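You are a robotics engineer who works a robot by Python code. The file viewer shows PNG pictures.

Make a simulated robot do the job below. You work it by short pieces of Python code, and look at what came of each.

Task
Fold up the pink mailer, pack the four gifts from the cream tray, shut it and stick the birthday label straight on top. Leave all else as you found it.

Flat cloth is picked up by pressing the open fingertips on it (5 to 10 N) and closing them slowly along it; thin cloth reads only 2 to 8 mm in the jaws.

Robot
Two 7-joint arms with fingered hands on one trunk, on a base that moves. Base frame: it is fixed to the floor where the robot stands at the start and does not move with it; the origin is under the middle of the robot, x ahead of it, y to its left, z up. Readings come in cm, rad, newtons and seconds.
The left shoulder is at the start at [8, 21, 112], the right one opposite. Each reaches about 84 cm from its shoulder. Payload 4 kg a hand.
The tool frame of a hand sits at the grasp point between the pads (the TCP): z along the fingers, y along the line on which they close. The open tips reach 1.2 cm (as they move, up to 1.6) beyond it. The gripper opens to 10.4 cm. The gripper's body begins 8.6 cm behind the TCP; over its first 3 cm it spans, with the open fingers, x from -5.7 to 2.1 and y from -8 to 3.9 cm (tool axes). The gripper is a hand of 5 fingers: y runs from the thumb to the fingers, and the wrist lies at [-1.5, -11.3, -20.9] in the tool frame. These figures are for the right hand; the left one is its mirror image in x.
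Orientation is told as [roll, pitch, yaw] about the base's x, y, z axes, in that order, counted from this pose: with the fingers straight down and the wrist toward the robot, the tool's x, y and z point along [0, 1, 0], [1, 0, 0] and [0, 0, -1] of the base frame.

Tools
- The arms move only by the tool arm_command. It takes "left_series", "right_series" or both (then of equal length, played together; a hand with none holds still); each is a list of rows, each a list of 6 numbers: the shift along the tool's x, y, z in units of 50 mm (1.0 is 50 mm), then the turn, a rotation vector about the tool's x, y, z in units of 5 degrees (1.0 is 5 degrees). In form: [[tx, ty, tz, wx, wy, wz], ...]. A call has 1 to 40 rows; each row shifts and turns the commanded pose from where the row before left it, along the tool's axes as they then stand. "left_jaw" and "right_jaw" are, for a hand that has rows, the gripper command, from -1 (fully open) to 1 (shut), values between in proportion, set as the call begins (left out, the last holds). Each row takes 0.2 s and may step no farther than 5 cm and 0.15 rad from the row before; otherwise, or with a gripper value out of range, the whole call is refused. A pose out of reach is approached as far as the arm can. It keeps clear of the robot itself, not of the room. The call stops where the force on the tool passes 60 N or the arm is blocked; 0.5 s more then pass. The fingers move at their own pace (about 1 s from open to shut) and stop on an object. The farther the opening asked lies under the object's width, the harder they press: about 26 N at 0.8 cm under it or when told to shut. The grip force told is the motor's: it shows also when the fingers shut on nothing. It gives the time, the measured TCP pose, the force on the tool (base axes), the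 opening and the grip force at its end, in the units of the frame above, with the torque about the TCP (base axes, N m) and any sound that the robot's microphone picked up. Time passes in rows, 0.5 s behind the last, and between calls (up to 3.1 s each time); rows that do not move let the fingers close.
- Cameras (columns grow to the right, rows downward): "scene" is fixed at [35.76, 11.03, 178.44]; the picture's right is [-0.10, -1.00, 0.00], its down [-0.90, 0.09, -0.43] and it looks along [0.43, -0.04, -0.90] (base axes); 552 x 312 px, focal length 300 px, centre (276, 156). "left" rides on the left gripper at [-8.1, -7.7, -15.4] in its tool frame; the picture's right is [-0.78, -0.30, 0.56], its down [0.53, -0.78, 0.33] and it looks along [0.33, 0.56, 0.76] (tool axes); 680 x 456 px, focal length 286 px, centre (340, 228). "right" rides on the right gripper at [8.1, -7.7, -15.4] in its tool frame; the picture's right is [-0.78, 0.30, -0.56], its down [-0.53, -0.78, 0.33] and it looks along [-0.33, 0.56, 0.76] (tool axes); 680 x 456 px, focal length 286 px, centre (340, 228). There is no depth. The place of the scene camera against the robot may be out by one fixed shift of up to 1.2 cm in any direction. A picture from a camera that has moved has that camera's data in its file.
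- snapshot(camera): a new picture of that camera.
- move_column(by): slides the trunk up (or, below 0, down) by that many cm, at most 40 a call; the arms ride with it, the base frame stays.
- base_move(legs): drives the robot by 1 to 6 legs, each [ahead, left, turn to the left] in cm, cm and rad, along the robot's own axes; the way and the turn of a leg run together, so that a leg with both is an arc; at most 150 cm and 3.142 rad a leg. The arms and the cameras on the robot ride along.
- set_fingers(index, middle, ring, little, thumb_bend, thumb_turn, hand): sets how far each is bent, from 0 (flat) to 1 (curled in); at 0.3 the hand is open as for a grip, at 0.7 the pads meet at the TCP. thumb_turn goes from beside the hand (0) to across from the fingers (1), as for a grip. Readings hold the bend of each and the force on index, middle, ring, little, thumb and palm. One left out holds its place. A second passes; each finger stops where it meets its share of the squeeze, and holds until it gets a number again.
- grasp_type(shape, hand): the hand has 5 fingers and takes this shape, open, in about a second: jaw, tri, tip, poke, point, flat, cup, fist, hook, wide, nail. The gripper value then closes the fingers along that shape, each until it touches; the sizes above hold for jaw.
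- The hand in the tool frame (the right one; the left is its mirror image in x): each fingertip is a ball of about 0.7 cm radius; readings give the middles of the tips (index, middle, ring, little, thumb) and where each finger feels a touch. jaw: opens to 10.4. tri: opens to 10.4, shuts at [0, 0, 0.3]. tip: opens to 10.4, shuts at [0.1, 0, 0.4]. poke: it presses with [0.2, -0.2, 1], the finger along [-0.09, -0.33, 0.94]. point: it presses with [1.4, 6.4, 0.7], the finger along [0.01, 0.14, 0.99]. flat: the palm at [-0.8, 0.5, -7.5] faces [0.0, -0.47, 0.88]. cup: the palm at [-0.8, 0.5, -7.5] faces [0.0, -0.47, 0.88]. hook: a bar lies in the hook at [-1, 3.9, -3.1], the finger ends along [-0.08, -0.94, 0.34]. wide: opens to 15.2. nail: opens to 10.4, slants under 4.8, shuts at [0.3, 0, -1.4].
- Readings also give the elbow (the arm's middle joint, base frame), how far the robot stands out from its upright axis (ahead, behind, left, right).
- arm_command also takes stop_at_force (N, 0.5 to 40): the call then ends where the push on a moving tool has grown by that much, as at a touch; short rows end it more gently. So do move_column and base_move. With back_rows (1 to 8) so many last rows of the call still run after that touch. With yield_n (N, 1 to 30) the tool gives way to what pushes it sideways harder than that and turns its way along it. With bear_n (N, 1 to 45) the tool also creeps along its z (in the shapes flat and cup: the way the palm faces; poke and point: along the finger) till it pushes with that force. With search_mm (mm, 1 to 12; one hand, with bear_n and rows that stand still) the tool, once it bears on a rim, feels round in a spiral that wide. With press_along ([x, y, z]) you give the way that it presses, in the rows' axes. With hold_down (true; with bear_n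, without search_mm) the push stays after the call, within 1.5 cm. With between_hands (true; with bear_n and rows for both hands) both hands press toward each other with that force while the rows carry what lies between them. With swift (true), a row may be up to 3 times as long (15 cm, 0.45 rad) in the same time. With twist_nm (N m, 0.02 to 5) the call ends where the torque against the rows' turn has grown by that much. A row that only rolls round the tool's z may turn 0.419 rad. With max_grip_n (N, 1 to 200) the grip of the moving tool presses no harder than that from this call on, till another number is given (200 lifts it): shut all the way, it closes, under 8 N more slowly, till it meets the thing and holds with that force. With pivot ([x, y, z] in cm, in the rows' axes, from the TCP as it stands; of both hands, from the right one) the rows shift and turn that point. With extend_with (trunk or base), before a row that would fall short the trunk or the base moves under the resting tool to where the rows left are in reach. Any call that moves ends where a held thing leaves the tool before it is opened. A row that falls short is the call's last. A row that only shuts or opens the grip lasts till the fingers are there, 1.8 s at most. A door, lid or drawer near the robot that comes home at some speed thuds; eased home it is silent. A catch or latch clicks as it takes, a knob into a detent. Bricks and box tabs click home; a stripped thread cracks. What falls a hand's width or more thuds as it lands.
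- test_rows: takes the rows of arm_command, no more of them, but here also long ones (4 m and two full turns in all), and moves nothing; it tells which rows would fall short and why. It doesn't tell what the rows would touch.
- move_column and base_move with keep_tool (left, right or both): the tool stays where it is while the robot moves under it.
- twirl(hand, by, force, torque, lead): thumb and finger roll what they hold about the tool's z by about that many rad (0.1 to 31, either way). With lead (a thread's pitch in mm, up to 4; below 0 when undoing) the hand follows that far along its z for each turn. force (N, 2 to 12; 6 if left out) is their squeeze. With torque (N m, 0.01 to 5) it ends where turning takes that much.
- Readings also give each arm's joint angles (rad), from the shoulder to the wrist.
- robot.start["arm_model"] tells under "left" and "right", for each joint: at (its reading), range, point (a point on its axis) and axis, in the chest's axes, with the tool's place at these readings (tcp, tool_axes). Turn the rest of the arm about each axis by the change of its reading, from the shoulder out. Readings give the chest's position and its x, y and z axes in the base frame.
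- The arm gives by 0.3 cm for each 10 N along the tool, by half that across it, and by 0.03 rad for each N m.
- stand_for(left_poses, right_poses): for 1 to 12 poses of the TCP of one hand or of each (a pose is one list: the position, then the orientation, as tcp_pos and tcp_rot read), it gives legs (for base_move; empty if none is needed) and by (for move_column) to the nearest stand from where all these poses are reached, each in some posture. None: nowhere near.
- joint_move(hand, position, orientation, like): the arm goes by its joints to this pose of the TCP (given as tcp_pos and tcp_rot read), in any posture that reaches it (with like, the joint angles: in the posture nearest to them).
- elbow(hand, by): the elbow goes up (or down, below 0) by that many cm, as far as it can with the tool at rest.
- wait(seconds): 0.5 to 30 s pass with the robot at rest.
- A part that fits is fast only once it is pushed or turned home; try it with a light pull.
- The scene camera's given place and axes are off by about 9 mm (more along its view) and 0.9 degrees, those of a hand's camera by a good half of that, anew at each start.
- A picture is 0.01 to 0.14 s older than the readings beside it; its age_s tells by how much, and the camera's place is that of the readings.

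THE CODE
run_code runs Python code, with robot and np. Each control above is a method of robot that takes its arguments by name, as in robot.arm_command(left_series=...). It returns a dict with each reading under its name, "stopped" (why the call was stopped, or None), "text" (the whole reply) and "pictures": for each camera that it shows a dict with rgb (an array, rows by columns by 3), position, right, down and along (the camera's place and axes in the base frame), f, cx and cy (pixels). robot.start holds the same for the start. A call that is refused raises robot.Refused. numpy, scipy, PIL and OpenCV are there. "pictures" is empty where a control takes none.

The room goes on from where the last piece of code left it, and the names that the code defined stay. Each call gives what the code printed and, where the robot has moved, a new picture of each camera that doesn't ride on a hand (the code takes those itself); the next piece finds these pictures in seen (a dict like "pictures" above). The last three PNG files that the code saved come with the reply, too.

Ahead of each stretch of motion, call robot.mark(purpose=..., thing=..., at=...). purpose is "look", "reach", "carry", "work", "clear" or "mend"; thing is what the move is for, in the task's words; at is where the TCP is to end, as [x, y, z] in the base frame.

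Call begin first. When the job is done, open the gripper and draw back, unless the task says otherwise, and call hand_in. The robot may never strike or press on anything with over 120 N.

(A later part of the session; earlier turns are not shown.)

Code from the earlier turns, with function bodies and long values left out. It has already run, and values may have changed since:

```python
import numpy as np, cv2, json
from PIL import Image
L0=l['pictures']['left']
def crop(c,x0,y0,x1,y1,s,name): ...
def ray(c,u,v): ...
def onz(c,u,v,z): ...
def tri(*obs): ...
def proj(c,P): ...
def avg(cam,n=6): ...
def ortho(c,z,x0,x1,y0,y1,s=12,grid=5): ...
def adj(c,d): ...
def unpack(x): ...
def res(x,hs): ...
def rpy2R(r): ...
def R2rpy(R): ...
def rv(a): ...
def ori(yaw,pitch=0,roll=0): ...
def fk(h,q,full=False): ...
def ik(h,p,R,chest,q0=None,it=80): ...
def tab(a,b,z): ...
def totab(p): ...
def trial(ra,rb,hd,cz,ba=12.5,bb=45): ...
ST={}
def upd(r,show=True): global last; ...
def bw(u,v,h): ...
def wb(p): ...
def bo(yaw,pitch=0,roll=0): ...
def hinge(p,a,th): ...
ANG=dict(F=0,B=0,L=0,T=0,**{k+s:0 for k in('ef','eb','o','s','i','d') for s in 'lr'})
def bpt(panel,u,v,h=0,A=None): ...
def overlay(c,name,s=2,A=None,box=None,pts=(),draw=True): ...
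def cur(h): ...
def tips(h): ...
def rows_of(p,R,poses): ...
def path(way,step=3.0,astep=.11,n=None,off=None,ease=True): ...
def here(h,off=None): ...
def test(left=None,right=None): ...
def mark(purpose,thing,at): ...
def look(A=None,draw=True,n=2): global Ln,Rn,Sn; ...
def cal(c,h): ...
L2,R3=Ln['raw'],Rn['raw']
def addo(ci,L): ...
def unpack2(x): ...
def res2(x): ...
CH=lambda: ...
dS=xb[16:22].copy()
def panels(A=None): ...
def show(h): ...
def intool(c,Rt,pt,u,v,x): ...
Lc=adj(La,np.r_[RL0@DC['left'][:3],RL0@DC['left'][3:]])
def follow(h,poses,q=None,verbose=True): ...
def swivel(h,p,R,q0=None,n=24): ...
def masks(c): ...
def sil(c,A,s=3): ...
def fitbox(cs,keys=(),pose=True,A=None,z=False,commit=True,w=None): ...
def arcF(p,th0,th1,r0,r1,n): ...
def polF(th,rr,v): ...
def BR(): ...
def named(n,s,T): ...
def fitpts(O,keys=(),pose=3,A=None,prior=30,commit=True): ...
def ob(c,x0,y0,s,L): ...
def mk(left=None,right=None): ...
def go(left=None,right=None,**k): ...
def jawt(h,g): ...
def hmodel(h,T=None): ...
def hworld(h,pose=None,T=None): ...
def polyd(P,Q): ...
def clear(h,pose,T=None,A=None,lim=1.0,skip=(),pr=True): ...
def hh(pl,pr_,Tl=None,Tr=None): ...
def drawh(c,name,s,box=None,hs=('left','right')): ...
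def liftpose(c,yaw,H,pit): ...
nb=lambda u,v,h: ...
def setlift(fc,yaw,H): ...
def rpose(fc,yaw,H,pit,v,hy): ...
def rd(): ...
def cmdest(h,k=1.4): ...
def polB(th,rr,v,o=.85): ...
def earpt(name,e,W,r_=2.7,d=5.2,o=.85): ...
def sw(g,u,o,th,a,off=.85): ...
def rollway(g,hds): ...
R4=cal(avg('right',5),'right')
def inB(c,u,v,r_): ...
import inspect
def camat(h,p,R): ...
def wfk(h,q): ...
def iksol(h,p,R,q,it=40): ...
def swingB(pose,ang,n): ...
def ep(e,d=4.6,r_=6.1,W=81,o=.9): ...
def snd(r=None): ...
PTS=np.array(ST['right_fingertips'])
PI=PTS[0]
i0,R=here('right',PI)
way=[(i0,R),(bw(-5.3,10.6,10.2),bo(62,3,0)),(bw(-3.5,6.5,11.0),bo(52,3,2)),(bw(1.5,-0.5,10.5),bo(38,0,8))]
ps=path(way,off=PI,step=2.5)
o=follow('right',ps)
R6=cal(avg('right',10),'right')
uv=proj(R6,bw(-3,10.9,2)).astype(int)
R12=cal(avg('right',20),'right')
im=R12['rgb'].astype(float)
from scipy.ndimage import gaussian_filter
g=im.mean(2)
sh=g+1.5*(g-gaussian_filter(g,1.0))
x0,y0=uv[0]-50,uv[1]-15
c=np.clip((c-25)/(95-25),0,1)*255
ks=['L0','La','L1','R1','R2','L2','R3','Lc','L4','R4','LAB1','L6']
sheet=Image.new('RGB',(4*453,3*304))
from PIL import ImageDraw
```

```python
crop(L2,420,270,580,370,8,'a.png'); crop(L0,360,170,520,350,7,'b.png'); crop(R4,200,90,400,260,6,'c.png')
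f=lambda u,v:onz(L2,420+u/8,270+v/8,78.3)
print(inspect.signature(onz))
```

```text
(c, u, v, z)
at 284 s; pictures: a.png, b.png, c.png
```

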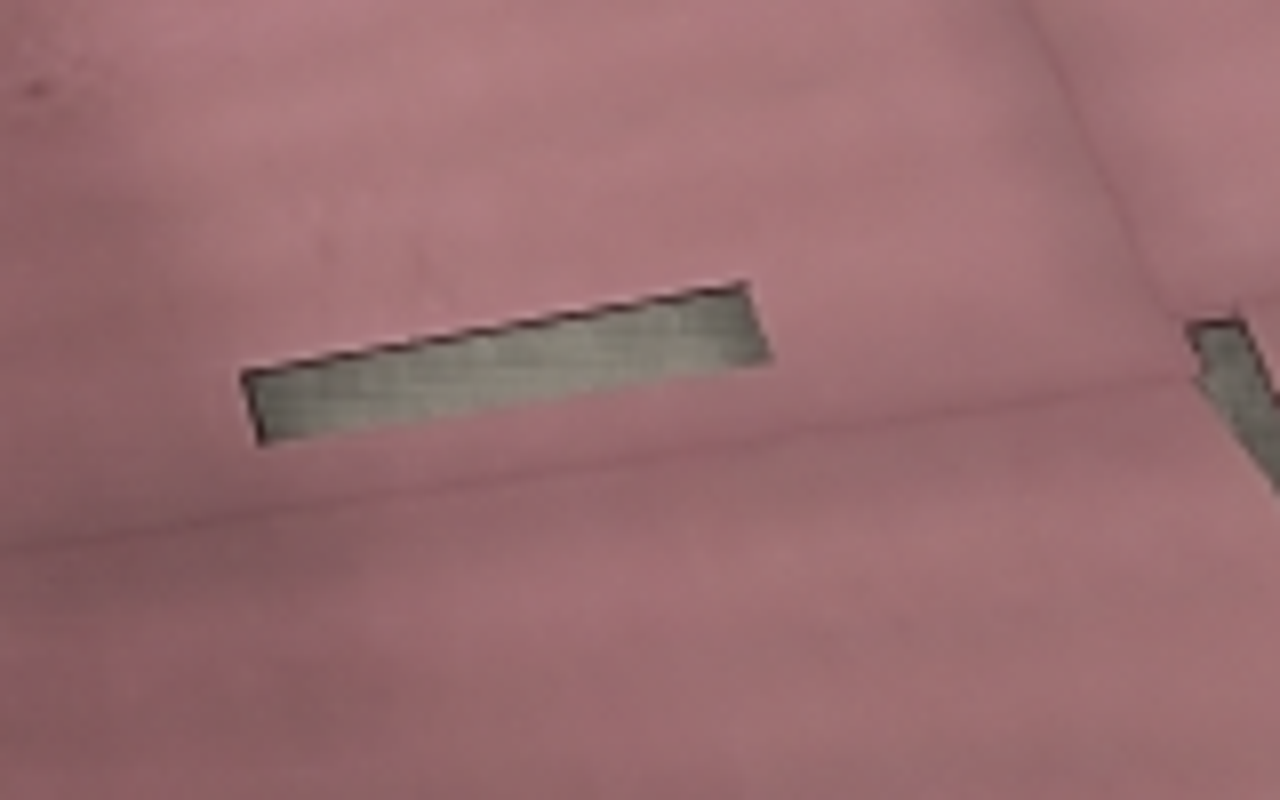

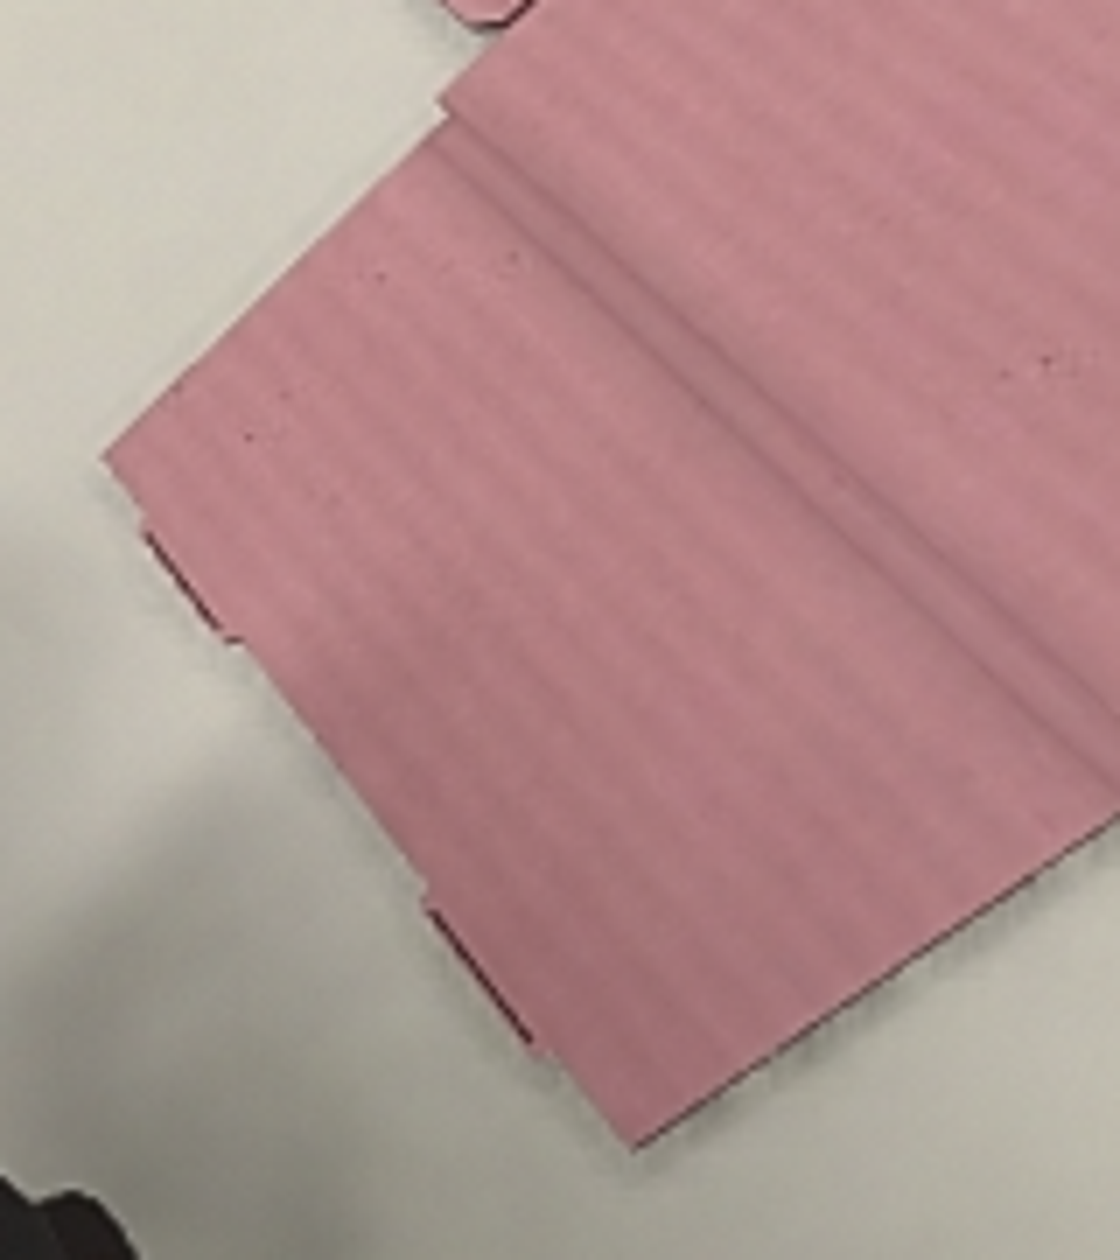

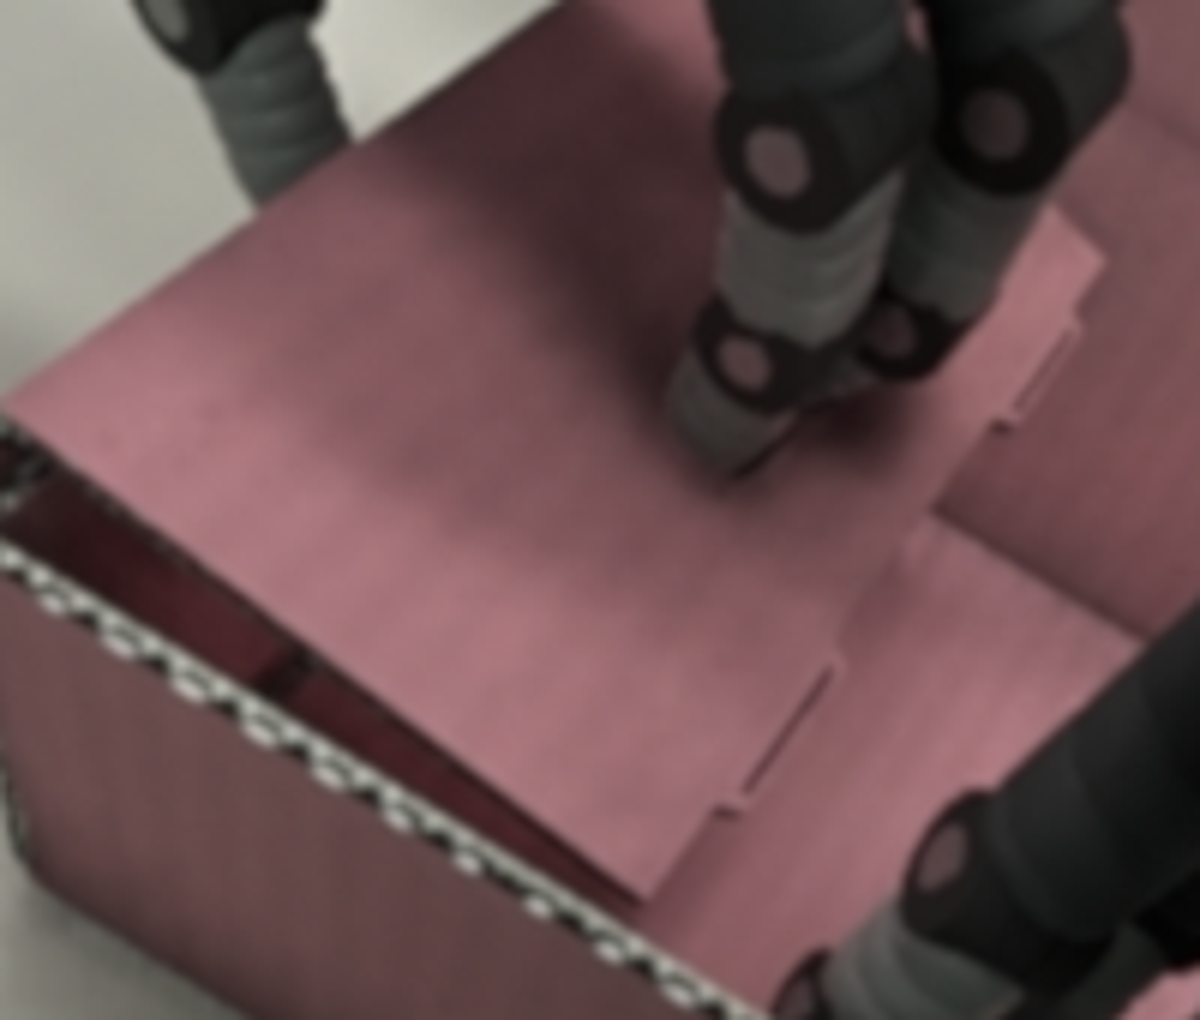

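```python
Z=78.3
def q0(u,v): return onz(Lc,360+u/7,170+v/7,Z)[:2]
a,b=q0(103,455),q0(635,1148); e=(b-a)/np.linalg.norm(b-a); n=np.array([e[1],-e[0]])
if n@(q0(800,500)-a)<0: n=-n
print('end length',np.linalg.norm(b-a))
for nm,P in (('crease2',[(428,135),(700,400),(1115,782)]),('crease1',[(452,115),(760,378),(1115,725)]),('tab tip',[(140,528),(225,642),(424,905),(536,1055)]),('dark',[(147,535),(220,630),(430,908),(532,1042)])):
    print(nm,[round(float((q0(*p)-a)@n),2) for p in P],[round(float((q0(*p)-a)@e),2) for p in P])
cen=(a+b)/2
H,W_=int(15*45),int(19*45)
S_,T_=np.meshgrid((np.arange(W_)+.5)/45-1,(np.arange(H)+.5)/45-7.5)
P=np.concatenate([cen+S_[...,None]*n+T_[...,None]*e,np.full((H,W_,1),Z)],-1)
Lm=dict(Lc); uvv=proj(Lc,P).astype(np.float32)-.5
im=cv2.remap(Lc['rgb'],uvv[...,0],uvv[...,1],cv2.INTER_CUBIC)
prof=im[int(6.2*45):int(8.8*45)].astype(float).mean((0,2)); xs=(np.arange(W_)+.5)/45-1
from scipy.ndimage import gaussian_filter1d
d=prof-gaussian_filter1d(prof,15)
print('dark lines',[(round(xs[i],2),round(d[i],1)) for i in range(2,W_-2) if d[i]<-1.2 and d[i]==d[i-2:i+3].min()])
prof=im[int(2.8*45):int(4.4*45)].astype(float); gr=(prof[...,0]-prof[...,1]).mean(0)
print('pink edges',[round(xs[i],2) for i in range(1,W_) if (gr[i]-28)*(gr[i-1]-28)<0])
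Image.fromarray(im).resize((W_*3//2,H*3//2),Image.BICUBIC).save('a.png')
g=lambda u,v:onz(cal(L2,'left') if False else L2,420+u/8,270+v/8,Z)[:2]
a2,b2=g(0,548),g(1190,378); e2=(b2-a2)/np.linalg.norm(b2-a2); n2=np.array([e2[1],-e2[0]])
print('slot',[(round(float((g(*p)-a2)@n2),2),round(float((g(*p)-a2)@e2),2)) for p in((240,372),(748,283),(262,445),(772,362),(255,385))],'cam',L2['position'], g(500,370))
```

```text
end length 13.766148800043203
crease2 [7.7, 7.59, 7.65] [-0.29, 6.38, 13.74]
crease1 [8.2, 8.39, 8.16] [-0.25, 6.72, 13.23]
tab tip [-0.26, -0.28, -0.29, -0.31] [1.59, 4.25, 9.53, 12.09]
dark [-0.24, -0.23, -0.24, -0.24] [1.79, 4.03, 9.62, 11.93]
dark lines [(np.float64(0.01), np.float64(-15.9)), (np.float64(0.77), np.float64(-2.5)), (np.float64(1.59), np.float64(-2.2)), (np.float64(2.34), np.float64(-2.3)), (np.float64(3.14), np.float64(-2.8)), (np.float64(3.9), np.float64(-2.2)), (np.float64(4.63), np.float64(-2.0)), (np.float64(5.39), np.float64(-2.3)), (np.float64(6.19), np.float64(-2.5)), (np.float64(7.59), np.float64(-9.0)), (np.float64(8.26), np.float64(-9.1)), (np.float64(9.66), np.float64(-2.1)), (np.float64(10.37), np.float64(-2.0)), (np.float64(11.17), np.float64(-2.5)), (np.float64(11.9), np.float64(-2.3)), (np.float64(12.72), np.float64(-2.4)), (np.float64(13.46), np.float64(-2.7)), (np.float64(14.28), np.float64(-2.2)), (np.float64(14.99), np.float64(-1.7)), (np.float64(15.88), np.float64(-2.7)), (np.float64(16.17), np.float64(-9.0)), (np.float64(17.52), np.float64(-2.1))]
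pink edges [np.float64(-0.28), np.float64(16.59), np.float64(17.06)]
slot [(-0.89, 1.91), (-0.9, 5.05), (-0.4, 1.94), (-0.42, 5.03), (-0.79, 1.99)] cam [51.53 11.45 95.17] [54.14049465 10.01271237]
at 284 s; pictures: a.png
```

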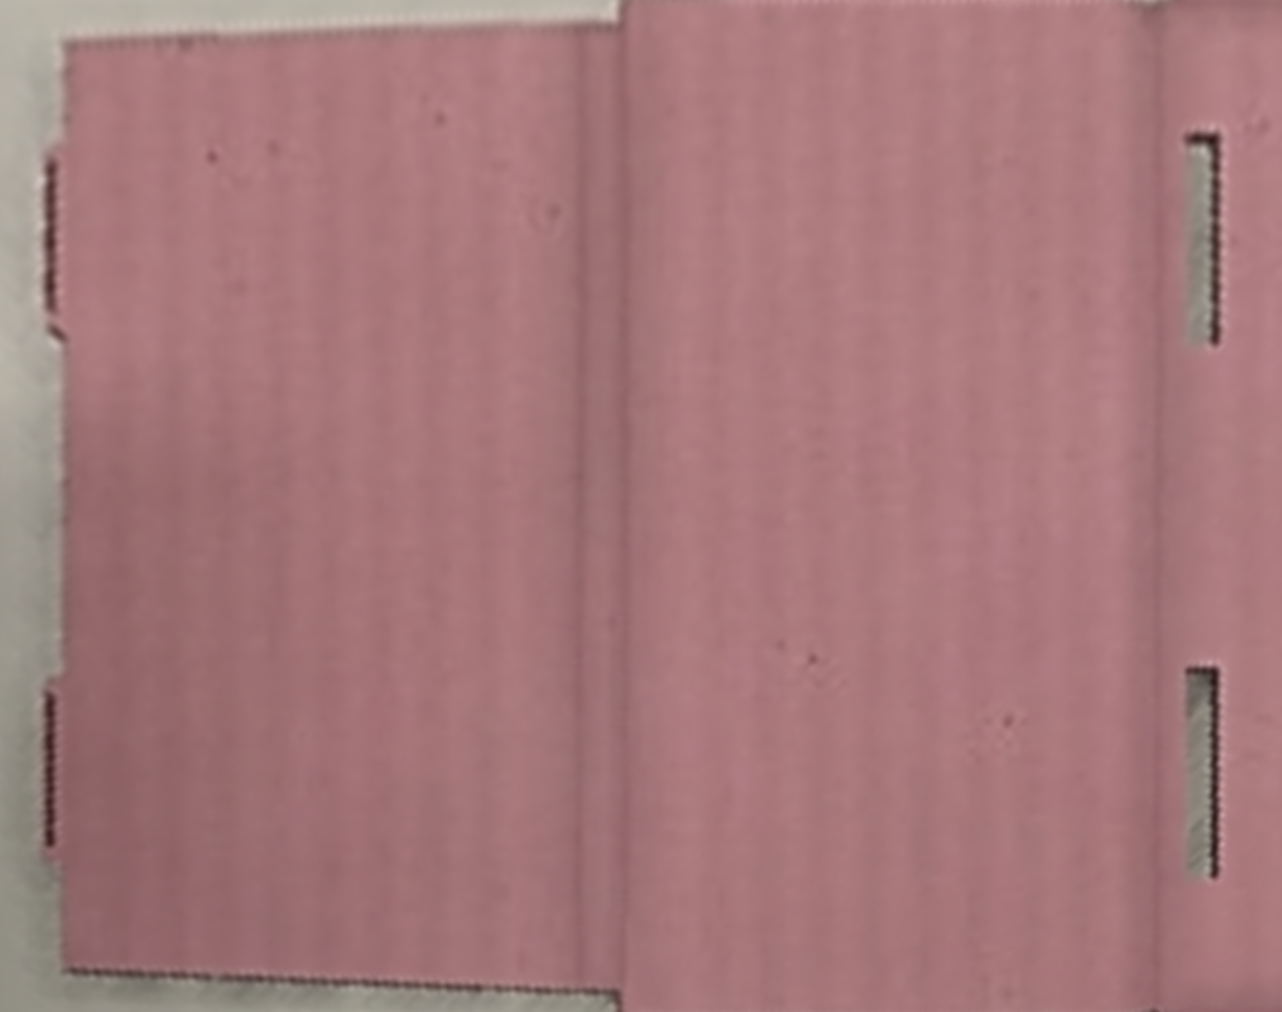

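```python
_snap=robot.snapshot
def avg2(cam,n):
    ims=[]
    for i in range(n):
        r=robot.snapshot(camera=cam)
        ex=[l for l in r['text'].split('\n') if any(w in l.lower() for w in('sound','click','heard','thud'))]
        if ex: print('SNAP SOUND',ex)
        c=r['pictures'][cam]; ims.append(c['rgb'].astype(float))
    return r,c
r,c=avg2('left',1); print(r['text'])
pl,Rl=cur('left')
mark('work','pink mailer (check that the left wall holds)',pl+[0,0,.4])
go(left=path([(pl,Rl),(pl+[0,0,.5],Rl)],n=2,ease=False)+[(pl+[0,0,.5],Rl)]*2,left_jaw=0.55); snd(); print(ST['left_fingertips'])
look(); R6=cal(avg('right',10),'right')
crop((np.clip(R6['rgb'].astype(float)*2.5,0,255)).astype(np.uint8),uv[0]-70,uv[1]-60,uv[0]+70,uv[1]+60,9,'b.png')
```

```text
taken
t 285.3 stopped: None
left pos [55.47, 16.28, 80.14] rot [0.034, 0.156, -1.767] F [0.5, 0.2, 0.9] T [-0.02, 0.02, 0.02] w 2.59 ff [0.0, 0.7, 0.1, 0.0, 0.7, 0.0]
   q [0.019, 0.15, -0.194, 1.318, 0.524, -1.461, -1.663] elbow [28.03, 28.89, 103.9] chest [17.6, 7.64, 133.87]
   touch [None, [1.01, 1.37, 0.6], None, None, [0.03, -1.38, 0.2]]
   box [-0.82 11.29  1.91] miss [ 0.03  0.34 -0.56] 0.0
  SOUND: []
[[-0.49, 2.1, 0.37], [1.15, 1.87, 0.47], [2.7, 1.82, 0.02], [4.16, 2.09, -1.26], [0.04, -2.11, 0.26]]
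at 285 s; pictures: scene, a.png, c.png, b.png
```

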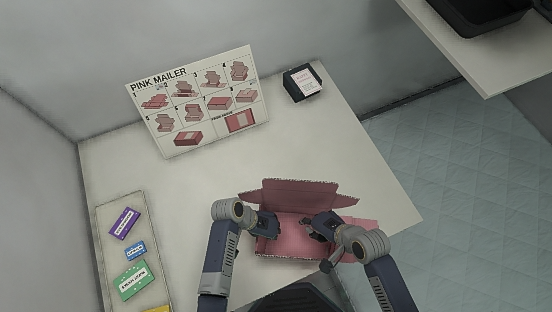

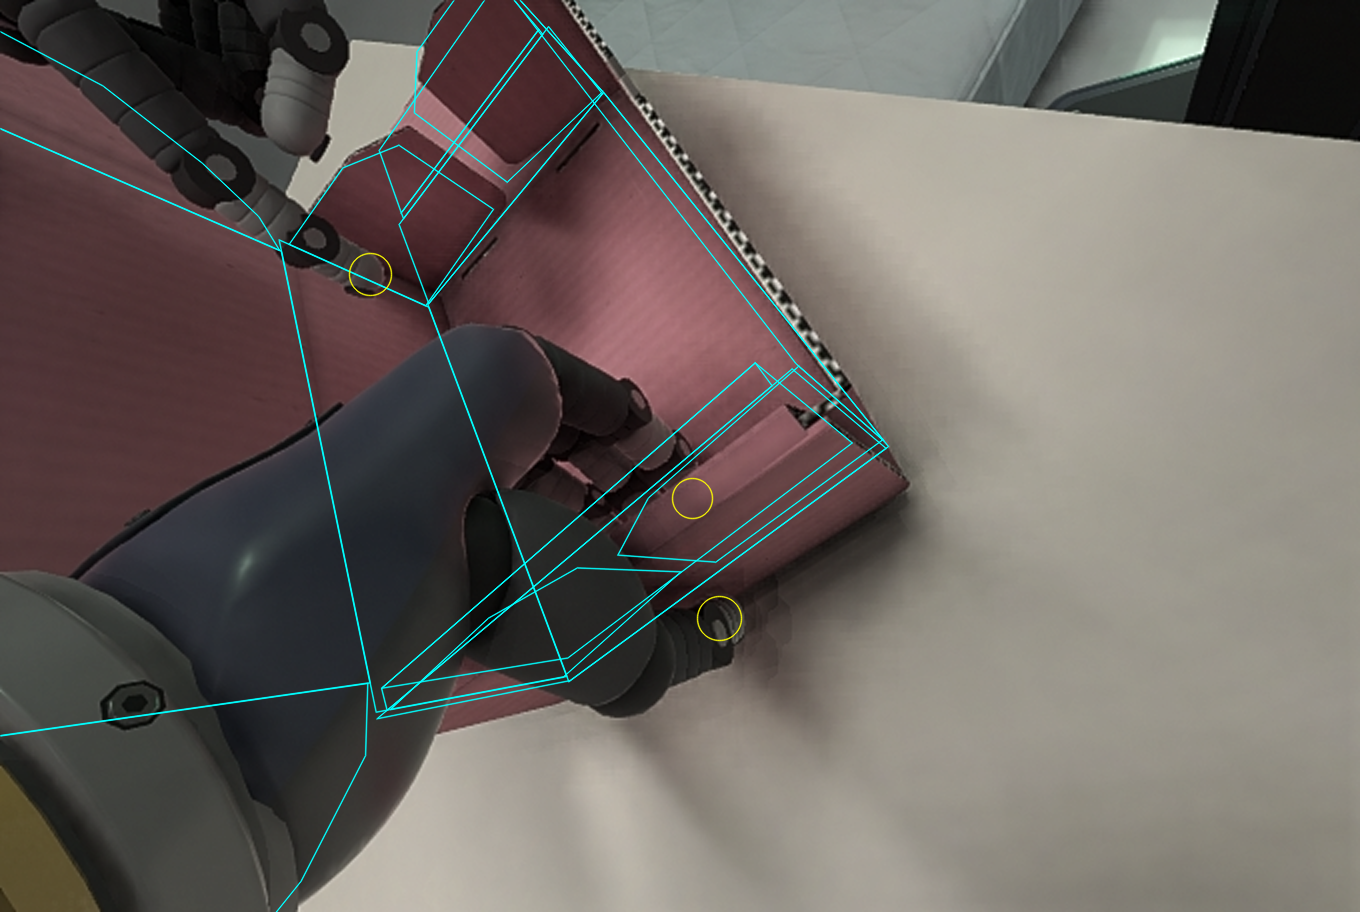

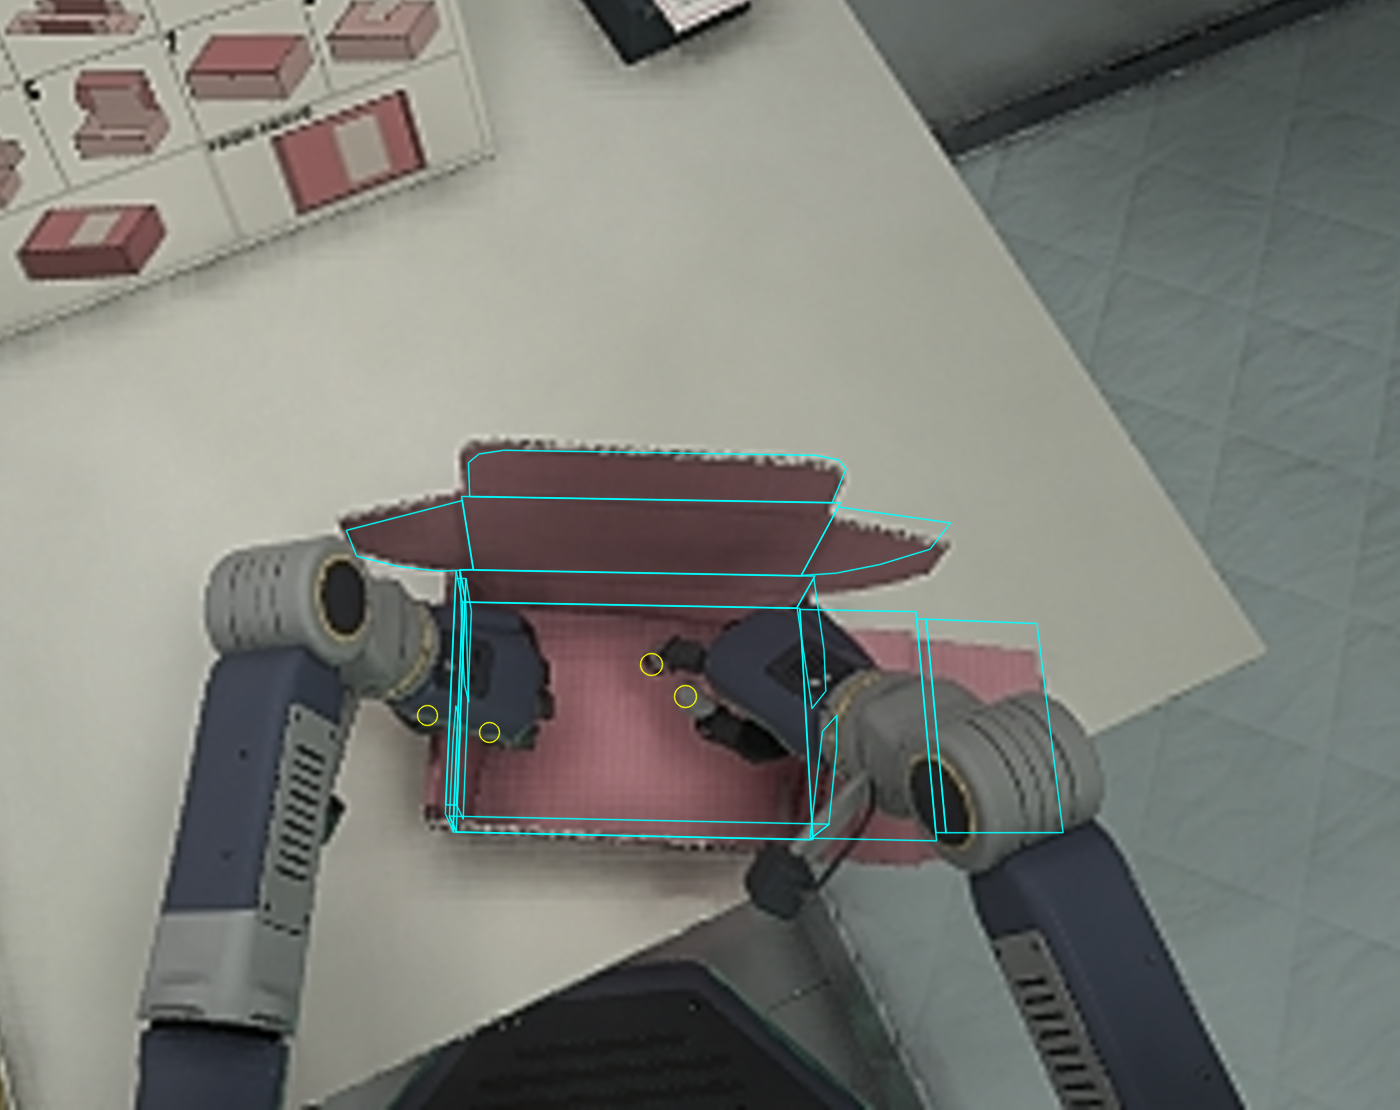

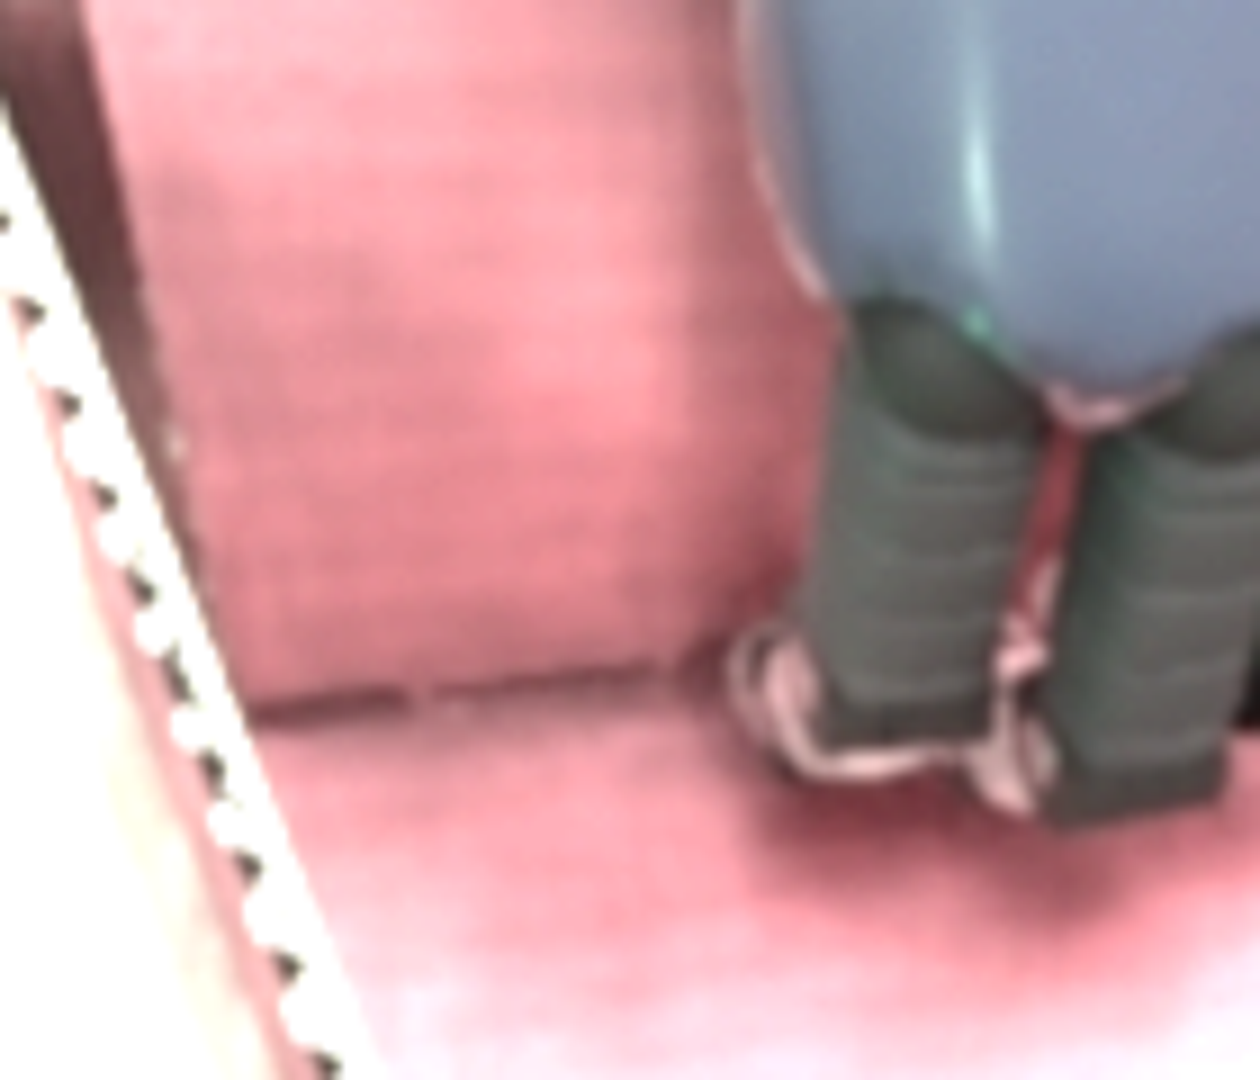

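```python
L6=cal(avg('left',6),'left'); R6=cal(avg('right',6),'right'); S6=adj(avg('scene',6),dS)
crop(L6,330,150,490,280,8,'a.png'); crop(R6,100,40,480,456,3,'b.png'); crop(S6,230,170,400,280,8,'c.png')
```

```text
at 285 s; pictures: a.png, b.png, c.png
```

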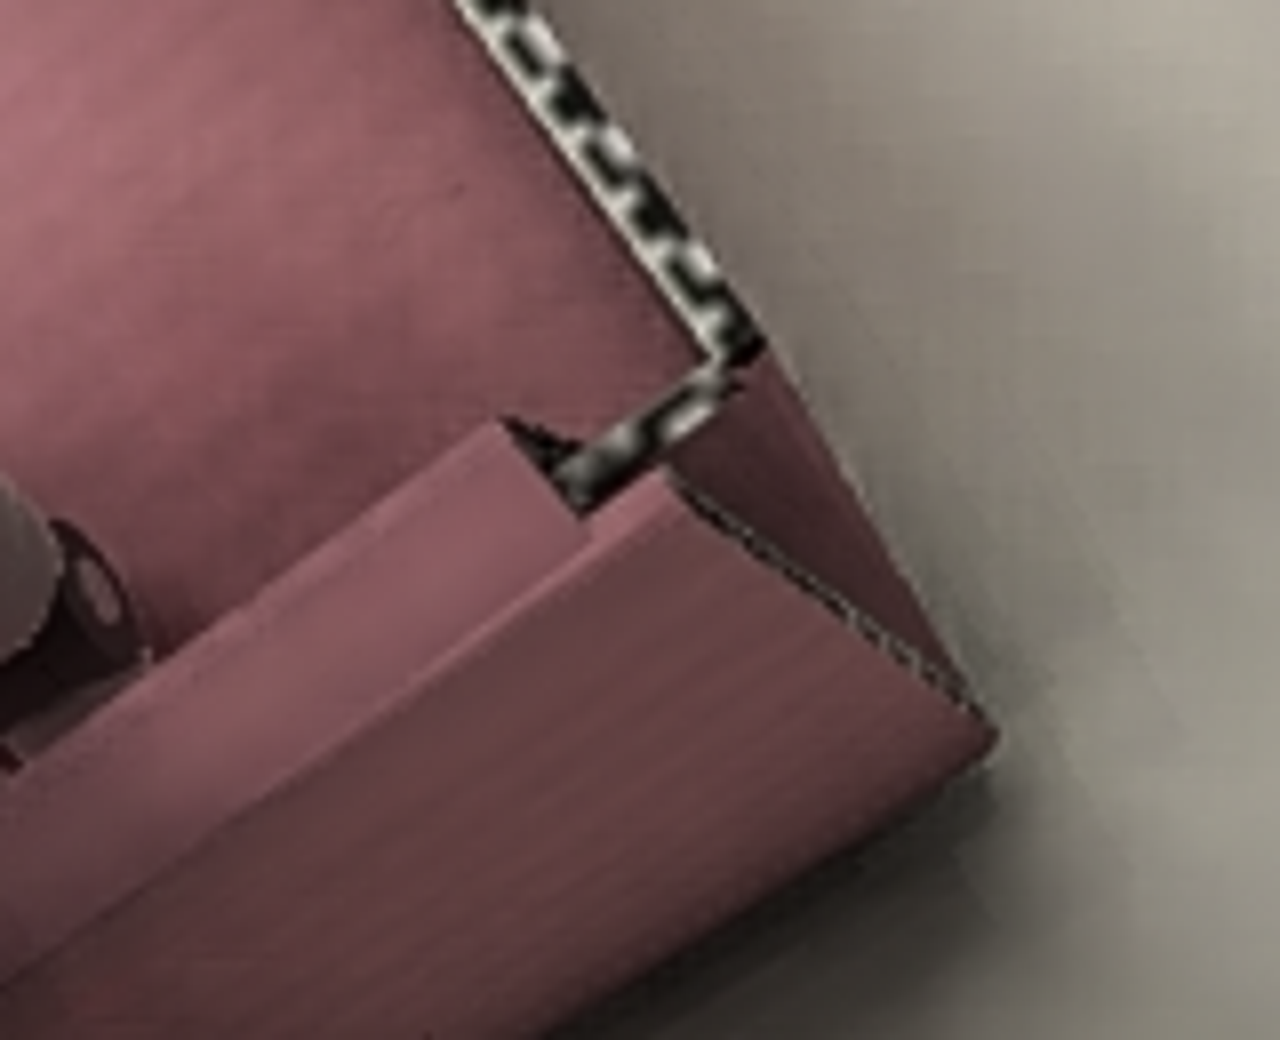

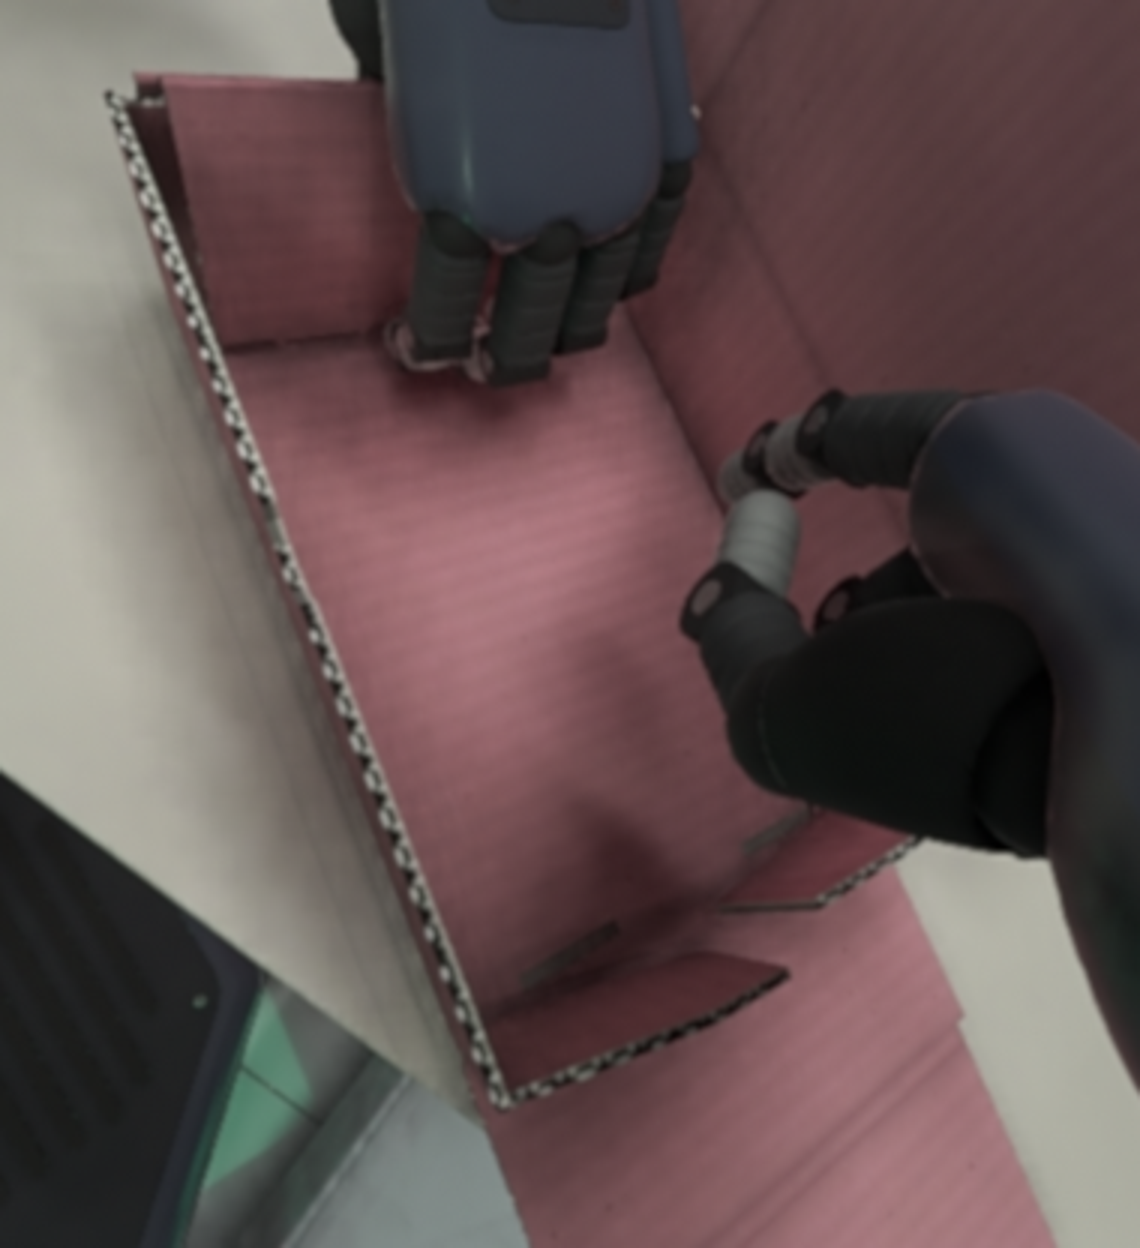

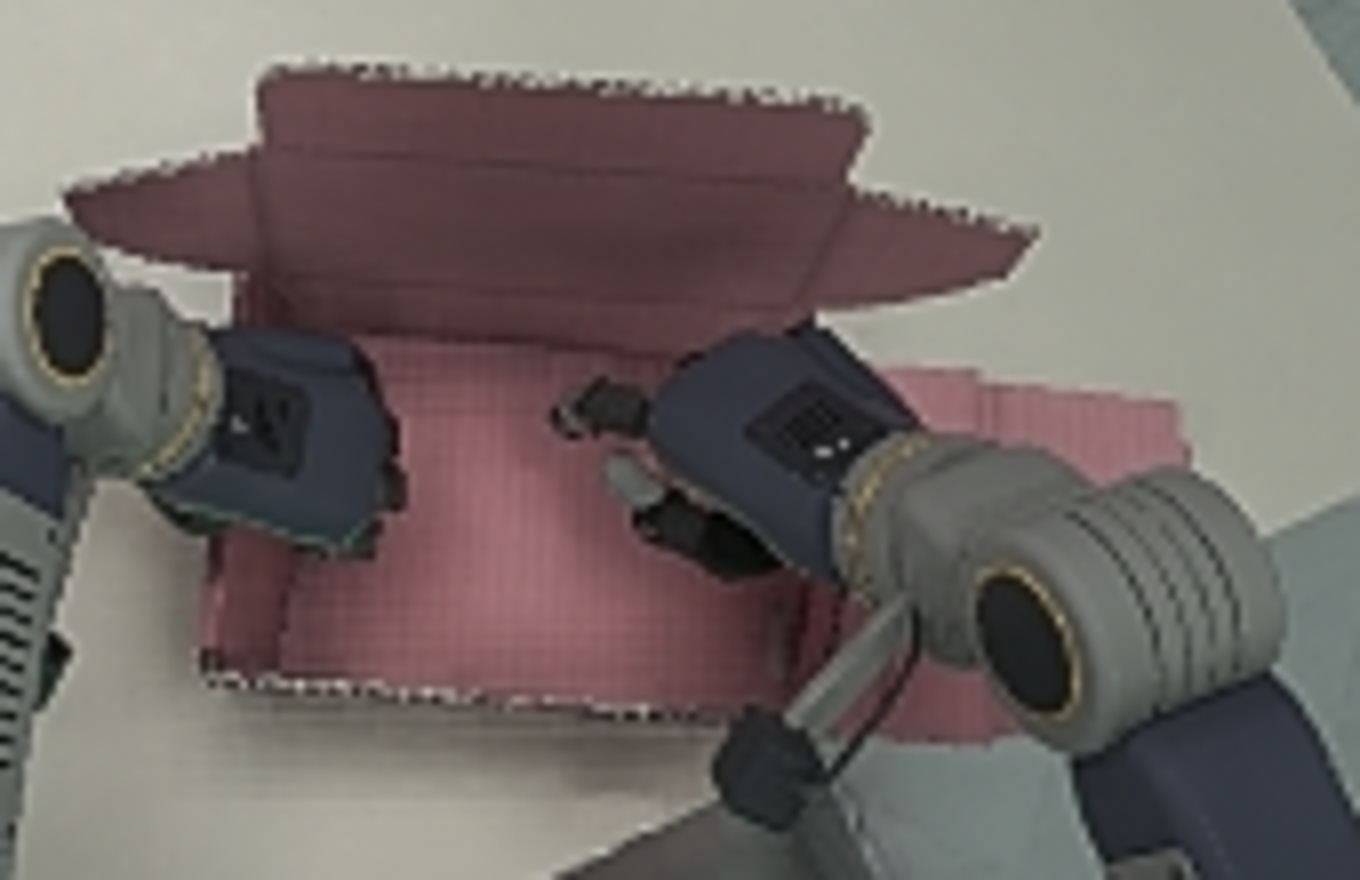

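```python
ANG.update(F=85,B=89,ol=86,sl=75,il=88)
O=ob(S6,230,170,8,[('slf',-1,782,640),('ib',-1,1178,402),('tb',-1,976,370),('tuck',-1,848,183),('tuck',1,255,150),('notch',-1,808,312),('fw',1,208,678)])
O+=ob(L6,0,0,2,[('slf',-1,578,148),('slb',-1,480,258)])+ob(L6,330,150,8,[('fw',1,735,345),('sf',1,985,735),('tf',1,678,480)])
O+=ob(R6,100,40,3,[('slf',-1,571,952),('tb',-1,962,1018),('fw',1,113,98),('fw',-1,503,1104),('tf',1,137,76)])
fitpts(O,('F','B','ol'),pose=3)
pl,Rl=cur('left'); print(wb(pl))
tg=bw(-0.9,11.3,2.6)
mark('mend','pink mailer (pinch the left wall lightly)',tg)
psl=path([(pl,Rl),(tg,bo(-92,1,2))],n=4,ease=False); psl+=[psl[-1]]*3
go(left=psl,left_jaw=1,max_grip_n=8); snd(); print(ST['left_fingertips'])
```

```text
rms cm 0.18 c [54.61  5.78 78.23] yaw -0.161 tilt deg [0. 0.] {'F': '86+-1', 'B': '89+-0', 'ol': '88+-1'}
  worst [('notch', -1, np.float64(0.58)), ('sf', 1, np.float64(0.41)), ('slf', -1, np.float64(0.31)), ('fw', -1, np.float64(0.27))]
[-0.8382222  10.49861751  1.91      ]
t 287.2 stopped: None
left pos [55.5, 17.04, 80.78] rot [0.033, 0.02, -1.768] F [-0.1, -0.2, -0.1] T [0.0, 0.0, -0.03] w 1.23 ff [1.1, 1.7, 0.9, 0.0, 3.8, 0.0]
   q [0.086, 0.161, -0.138, 1.283, 0.648, -1.525, -1.787] elbow [28.2, 29.19, 103.95] chest [17.61, 7.65, 133.87]
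   touch [[-0.52, 0.59, 0.27], [1.08, 0.52, 0.26], [2.67, 0.38, 0.12], None, [0.12, -0.43, 0.14]]
   box [-0.93 11.25  2.55] miss [-0.04 -0.04 -0.05] 0.003
  SOUND: []
[[-0.61, 1.15, 0.35], [1.14, 1.1, 0.28], [2.81, 0.97, 0.17], [4.34, 1.14, -1.36], [-0.02, -1.08, 0.2]]
at 287 s; pictures: scene
```

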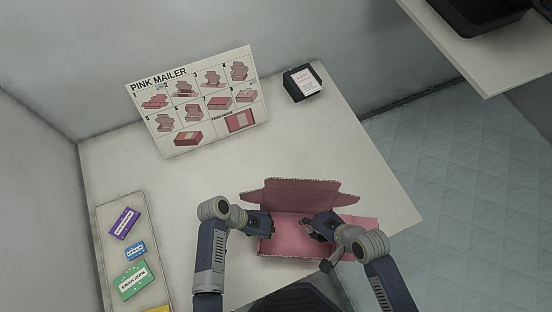

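```python
go(left=[cur('left')]*3,bear_n=5,hold_down=True); snd()
look(draw=True); 
pl,Rl=cur('left'); tch=ST['left_touch']; a=wb(pl+Rl@np.array(tch[0])); b=wb(pl+Rl@np.array(tch[4])); print('inner face',a.round(2),'outer face',b.round(2))
PTS=np.array(ST['right_fingertips']); PI=PTS[0]
RF=bo(48,0,0)
way=[here('right',PI),(bw(-6.5,3.0,10.2),bo(45,0,2)),(bw(-10.0,5.2,9.0),RF),(bw(-10.0,6.2,6.7),RF)]
ps=path(way,off=PI,step=2.6)
for x in ps: print(wb(x[0]+x[1]@PI).round(1),clear('right',x,PTS,lim=.7,pr=False),hh(cur('left'),x,np.array(ST['left_fingertips']),PTS))
o=follow('right',ps); print(robot.test_rows(**mk(None,ps))['text'])
```

```text
t 288.2 stopped: None
left pos [55.6, 17.0, 80.16] rot [0.033, 0.017, -1.77] F [-0.3, -0.3, -0.5] T [0.02, 0.01, -0.08] w 1.17 ff [1.4, 2.4, 0.8, 0.0, 4.8, 0.0]
   q [0.086, 0.164, -0.138, 1.26, 0.648, -1.511, -1.799] elbow [28.34, 28.9, 103.9] chest [17.61, 7.65, 133.87]
   touch [[-0.63, 0.62, 0.34], [1.01, 0.51, 0.23], [2.67, 0.45, 0.02], None, [0.11, -0.41, 0.22]]
   box [-0.83 11.23  1.93] miss [ 0.1  -0.04 -0.62] 0.004
  SOUND: []
inner face [-1.47 10.64  1.56] outer face [-0.69 11.64  1.72]
[ 0.9 -1.   9.4] [] (np.float64(7.2), 'mf', 'itip')
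[-0.6 -0.2  9.8] [] (np.float64(6.6), 'mf', 'itip')
[-2.4  0.7 10. ] [] (np.float64(6.1), 'if', 'itip')
[-4.3  1.8 10.2] [] (np.float64(5.5), 'if', 'itip')
[-6.2  2.9 10.2] [] (np.float64(5.5), 'if', 'itip')
[-8.4  4.   9.9] [] (np.float64(6.2), 'if', 'itip')
[-9.9  5.   9.2] [] (np.float64(6.9), 'if', 'itip')
[-10.1   5.8   8. ] [] (np.float64(6.8), 'if', 'itip')
[-10.    6.2   6.7] [] (np.float64(6.6), 'if', 'itip')
right min margin 0.56 joint 4 at row 4; maxerr 0.0 end q [-0.37 -0.48 -0.38  1.88 -0.22 -0.79  0.08] elbow [ 11. -20. 108.] elbow zmin 106 bmax 31
every row is in reach
right fingertips at the last pose, as now bent (base frame): [[45.7, 13.5, 85.0], [41.7, 7.2, 90.7], [42.4, 5.9, 91.3], [43.2, 4.9, 91.7], [43.0, 11.7, 87.7]]
at 288 s; pictures: scene, a.png, b.png, c.png
```

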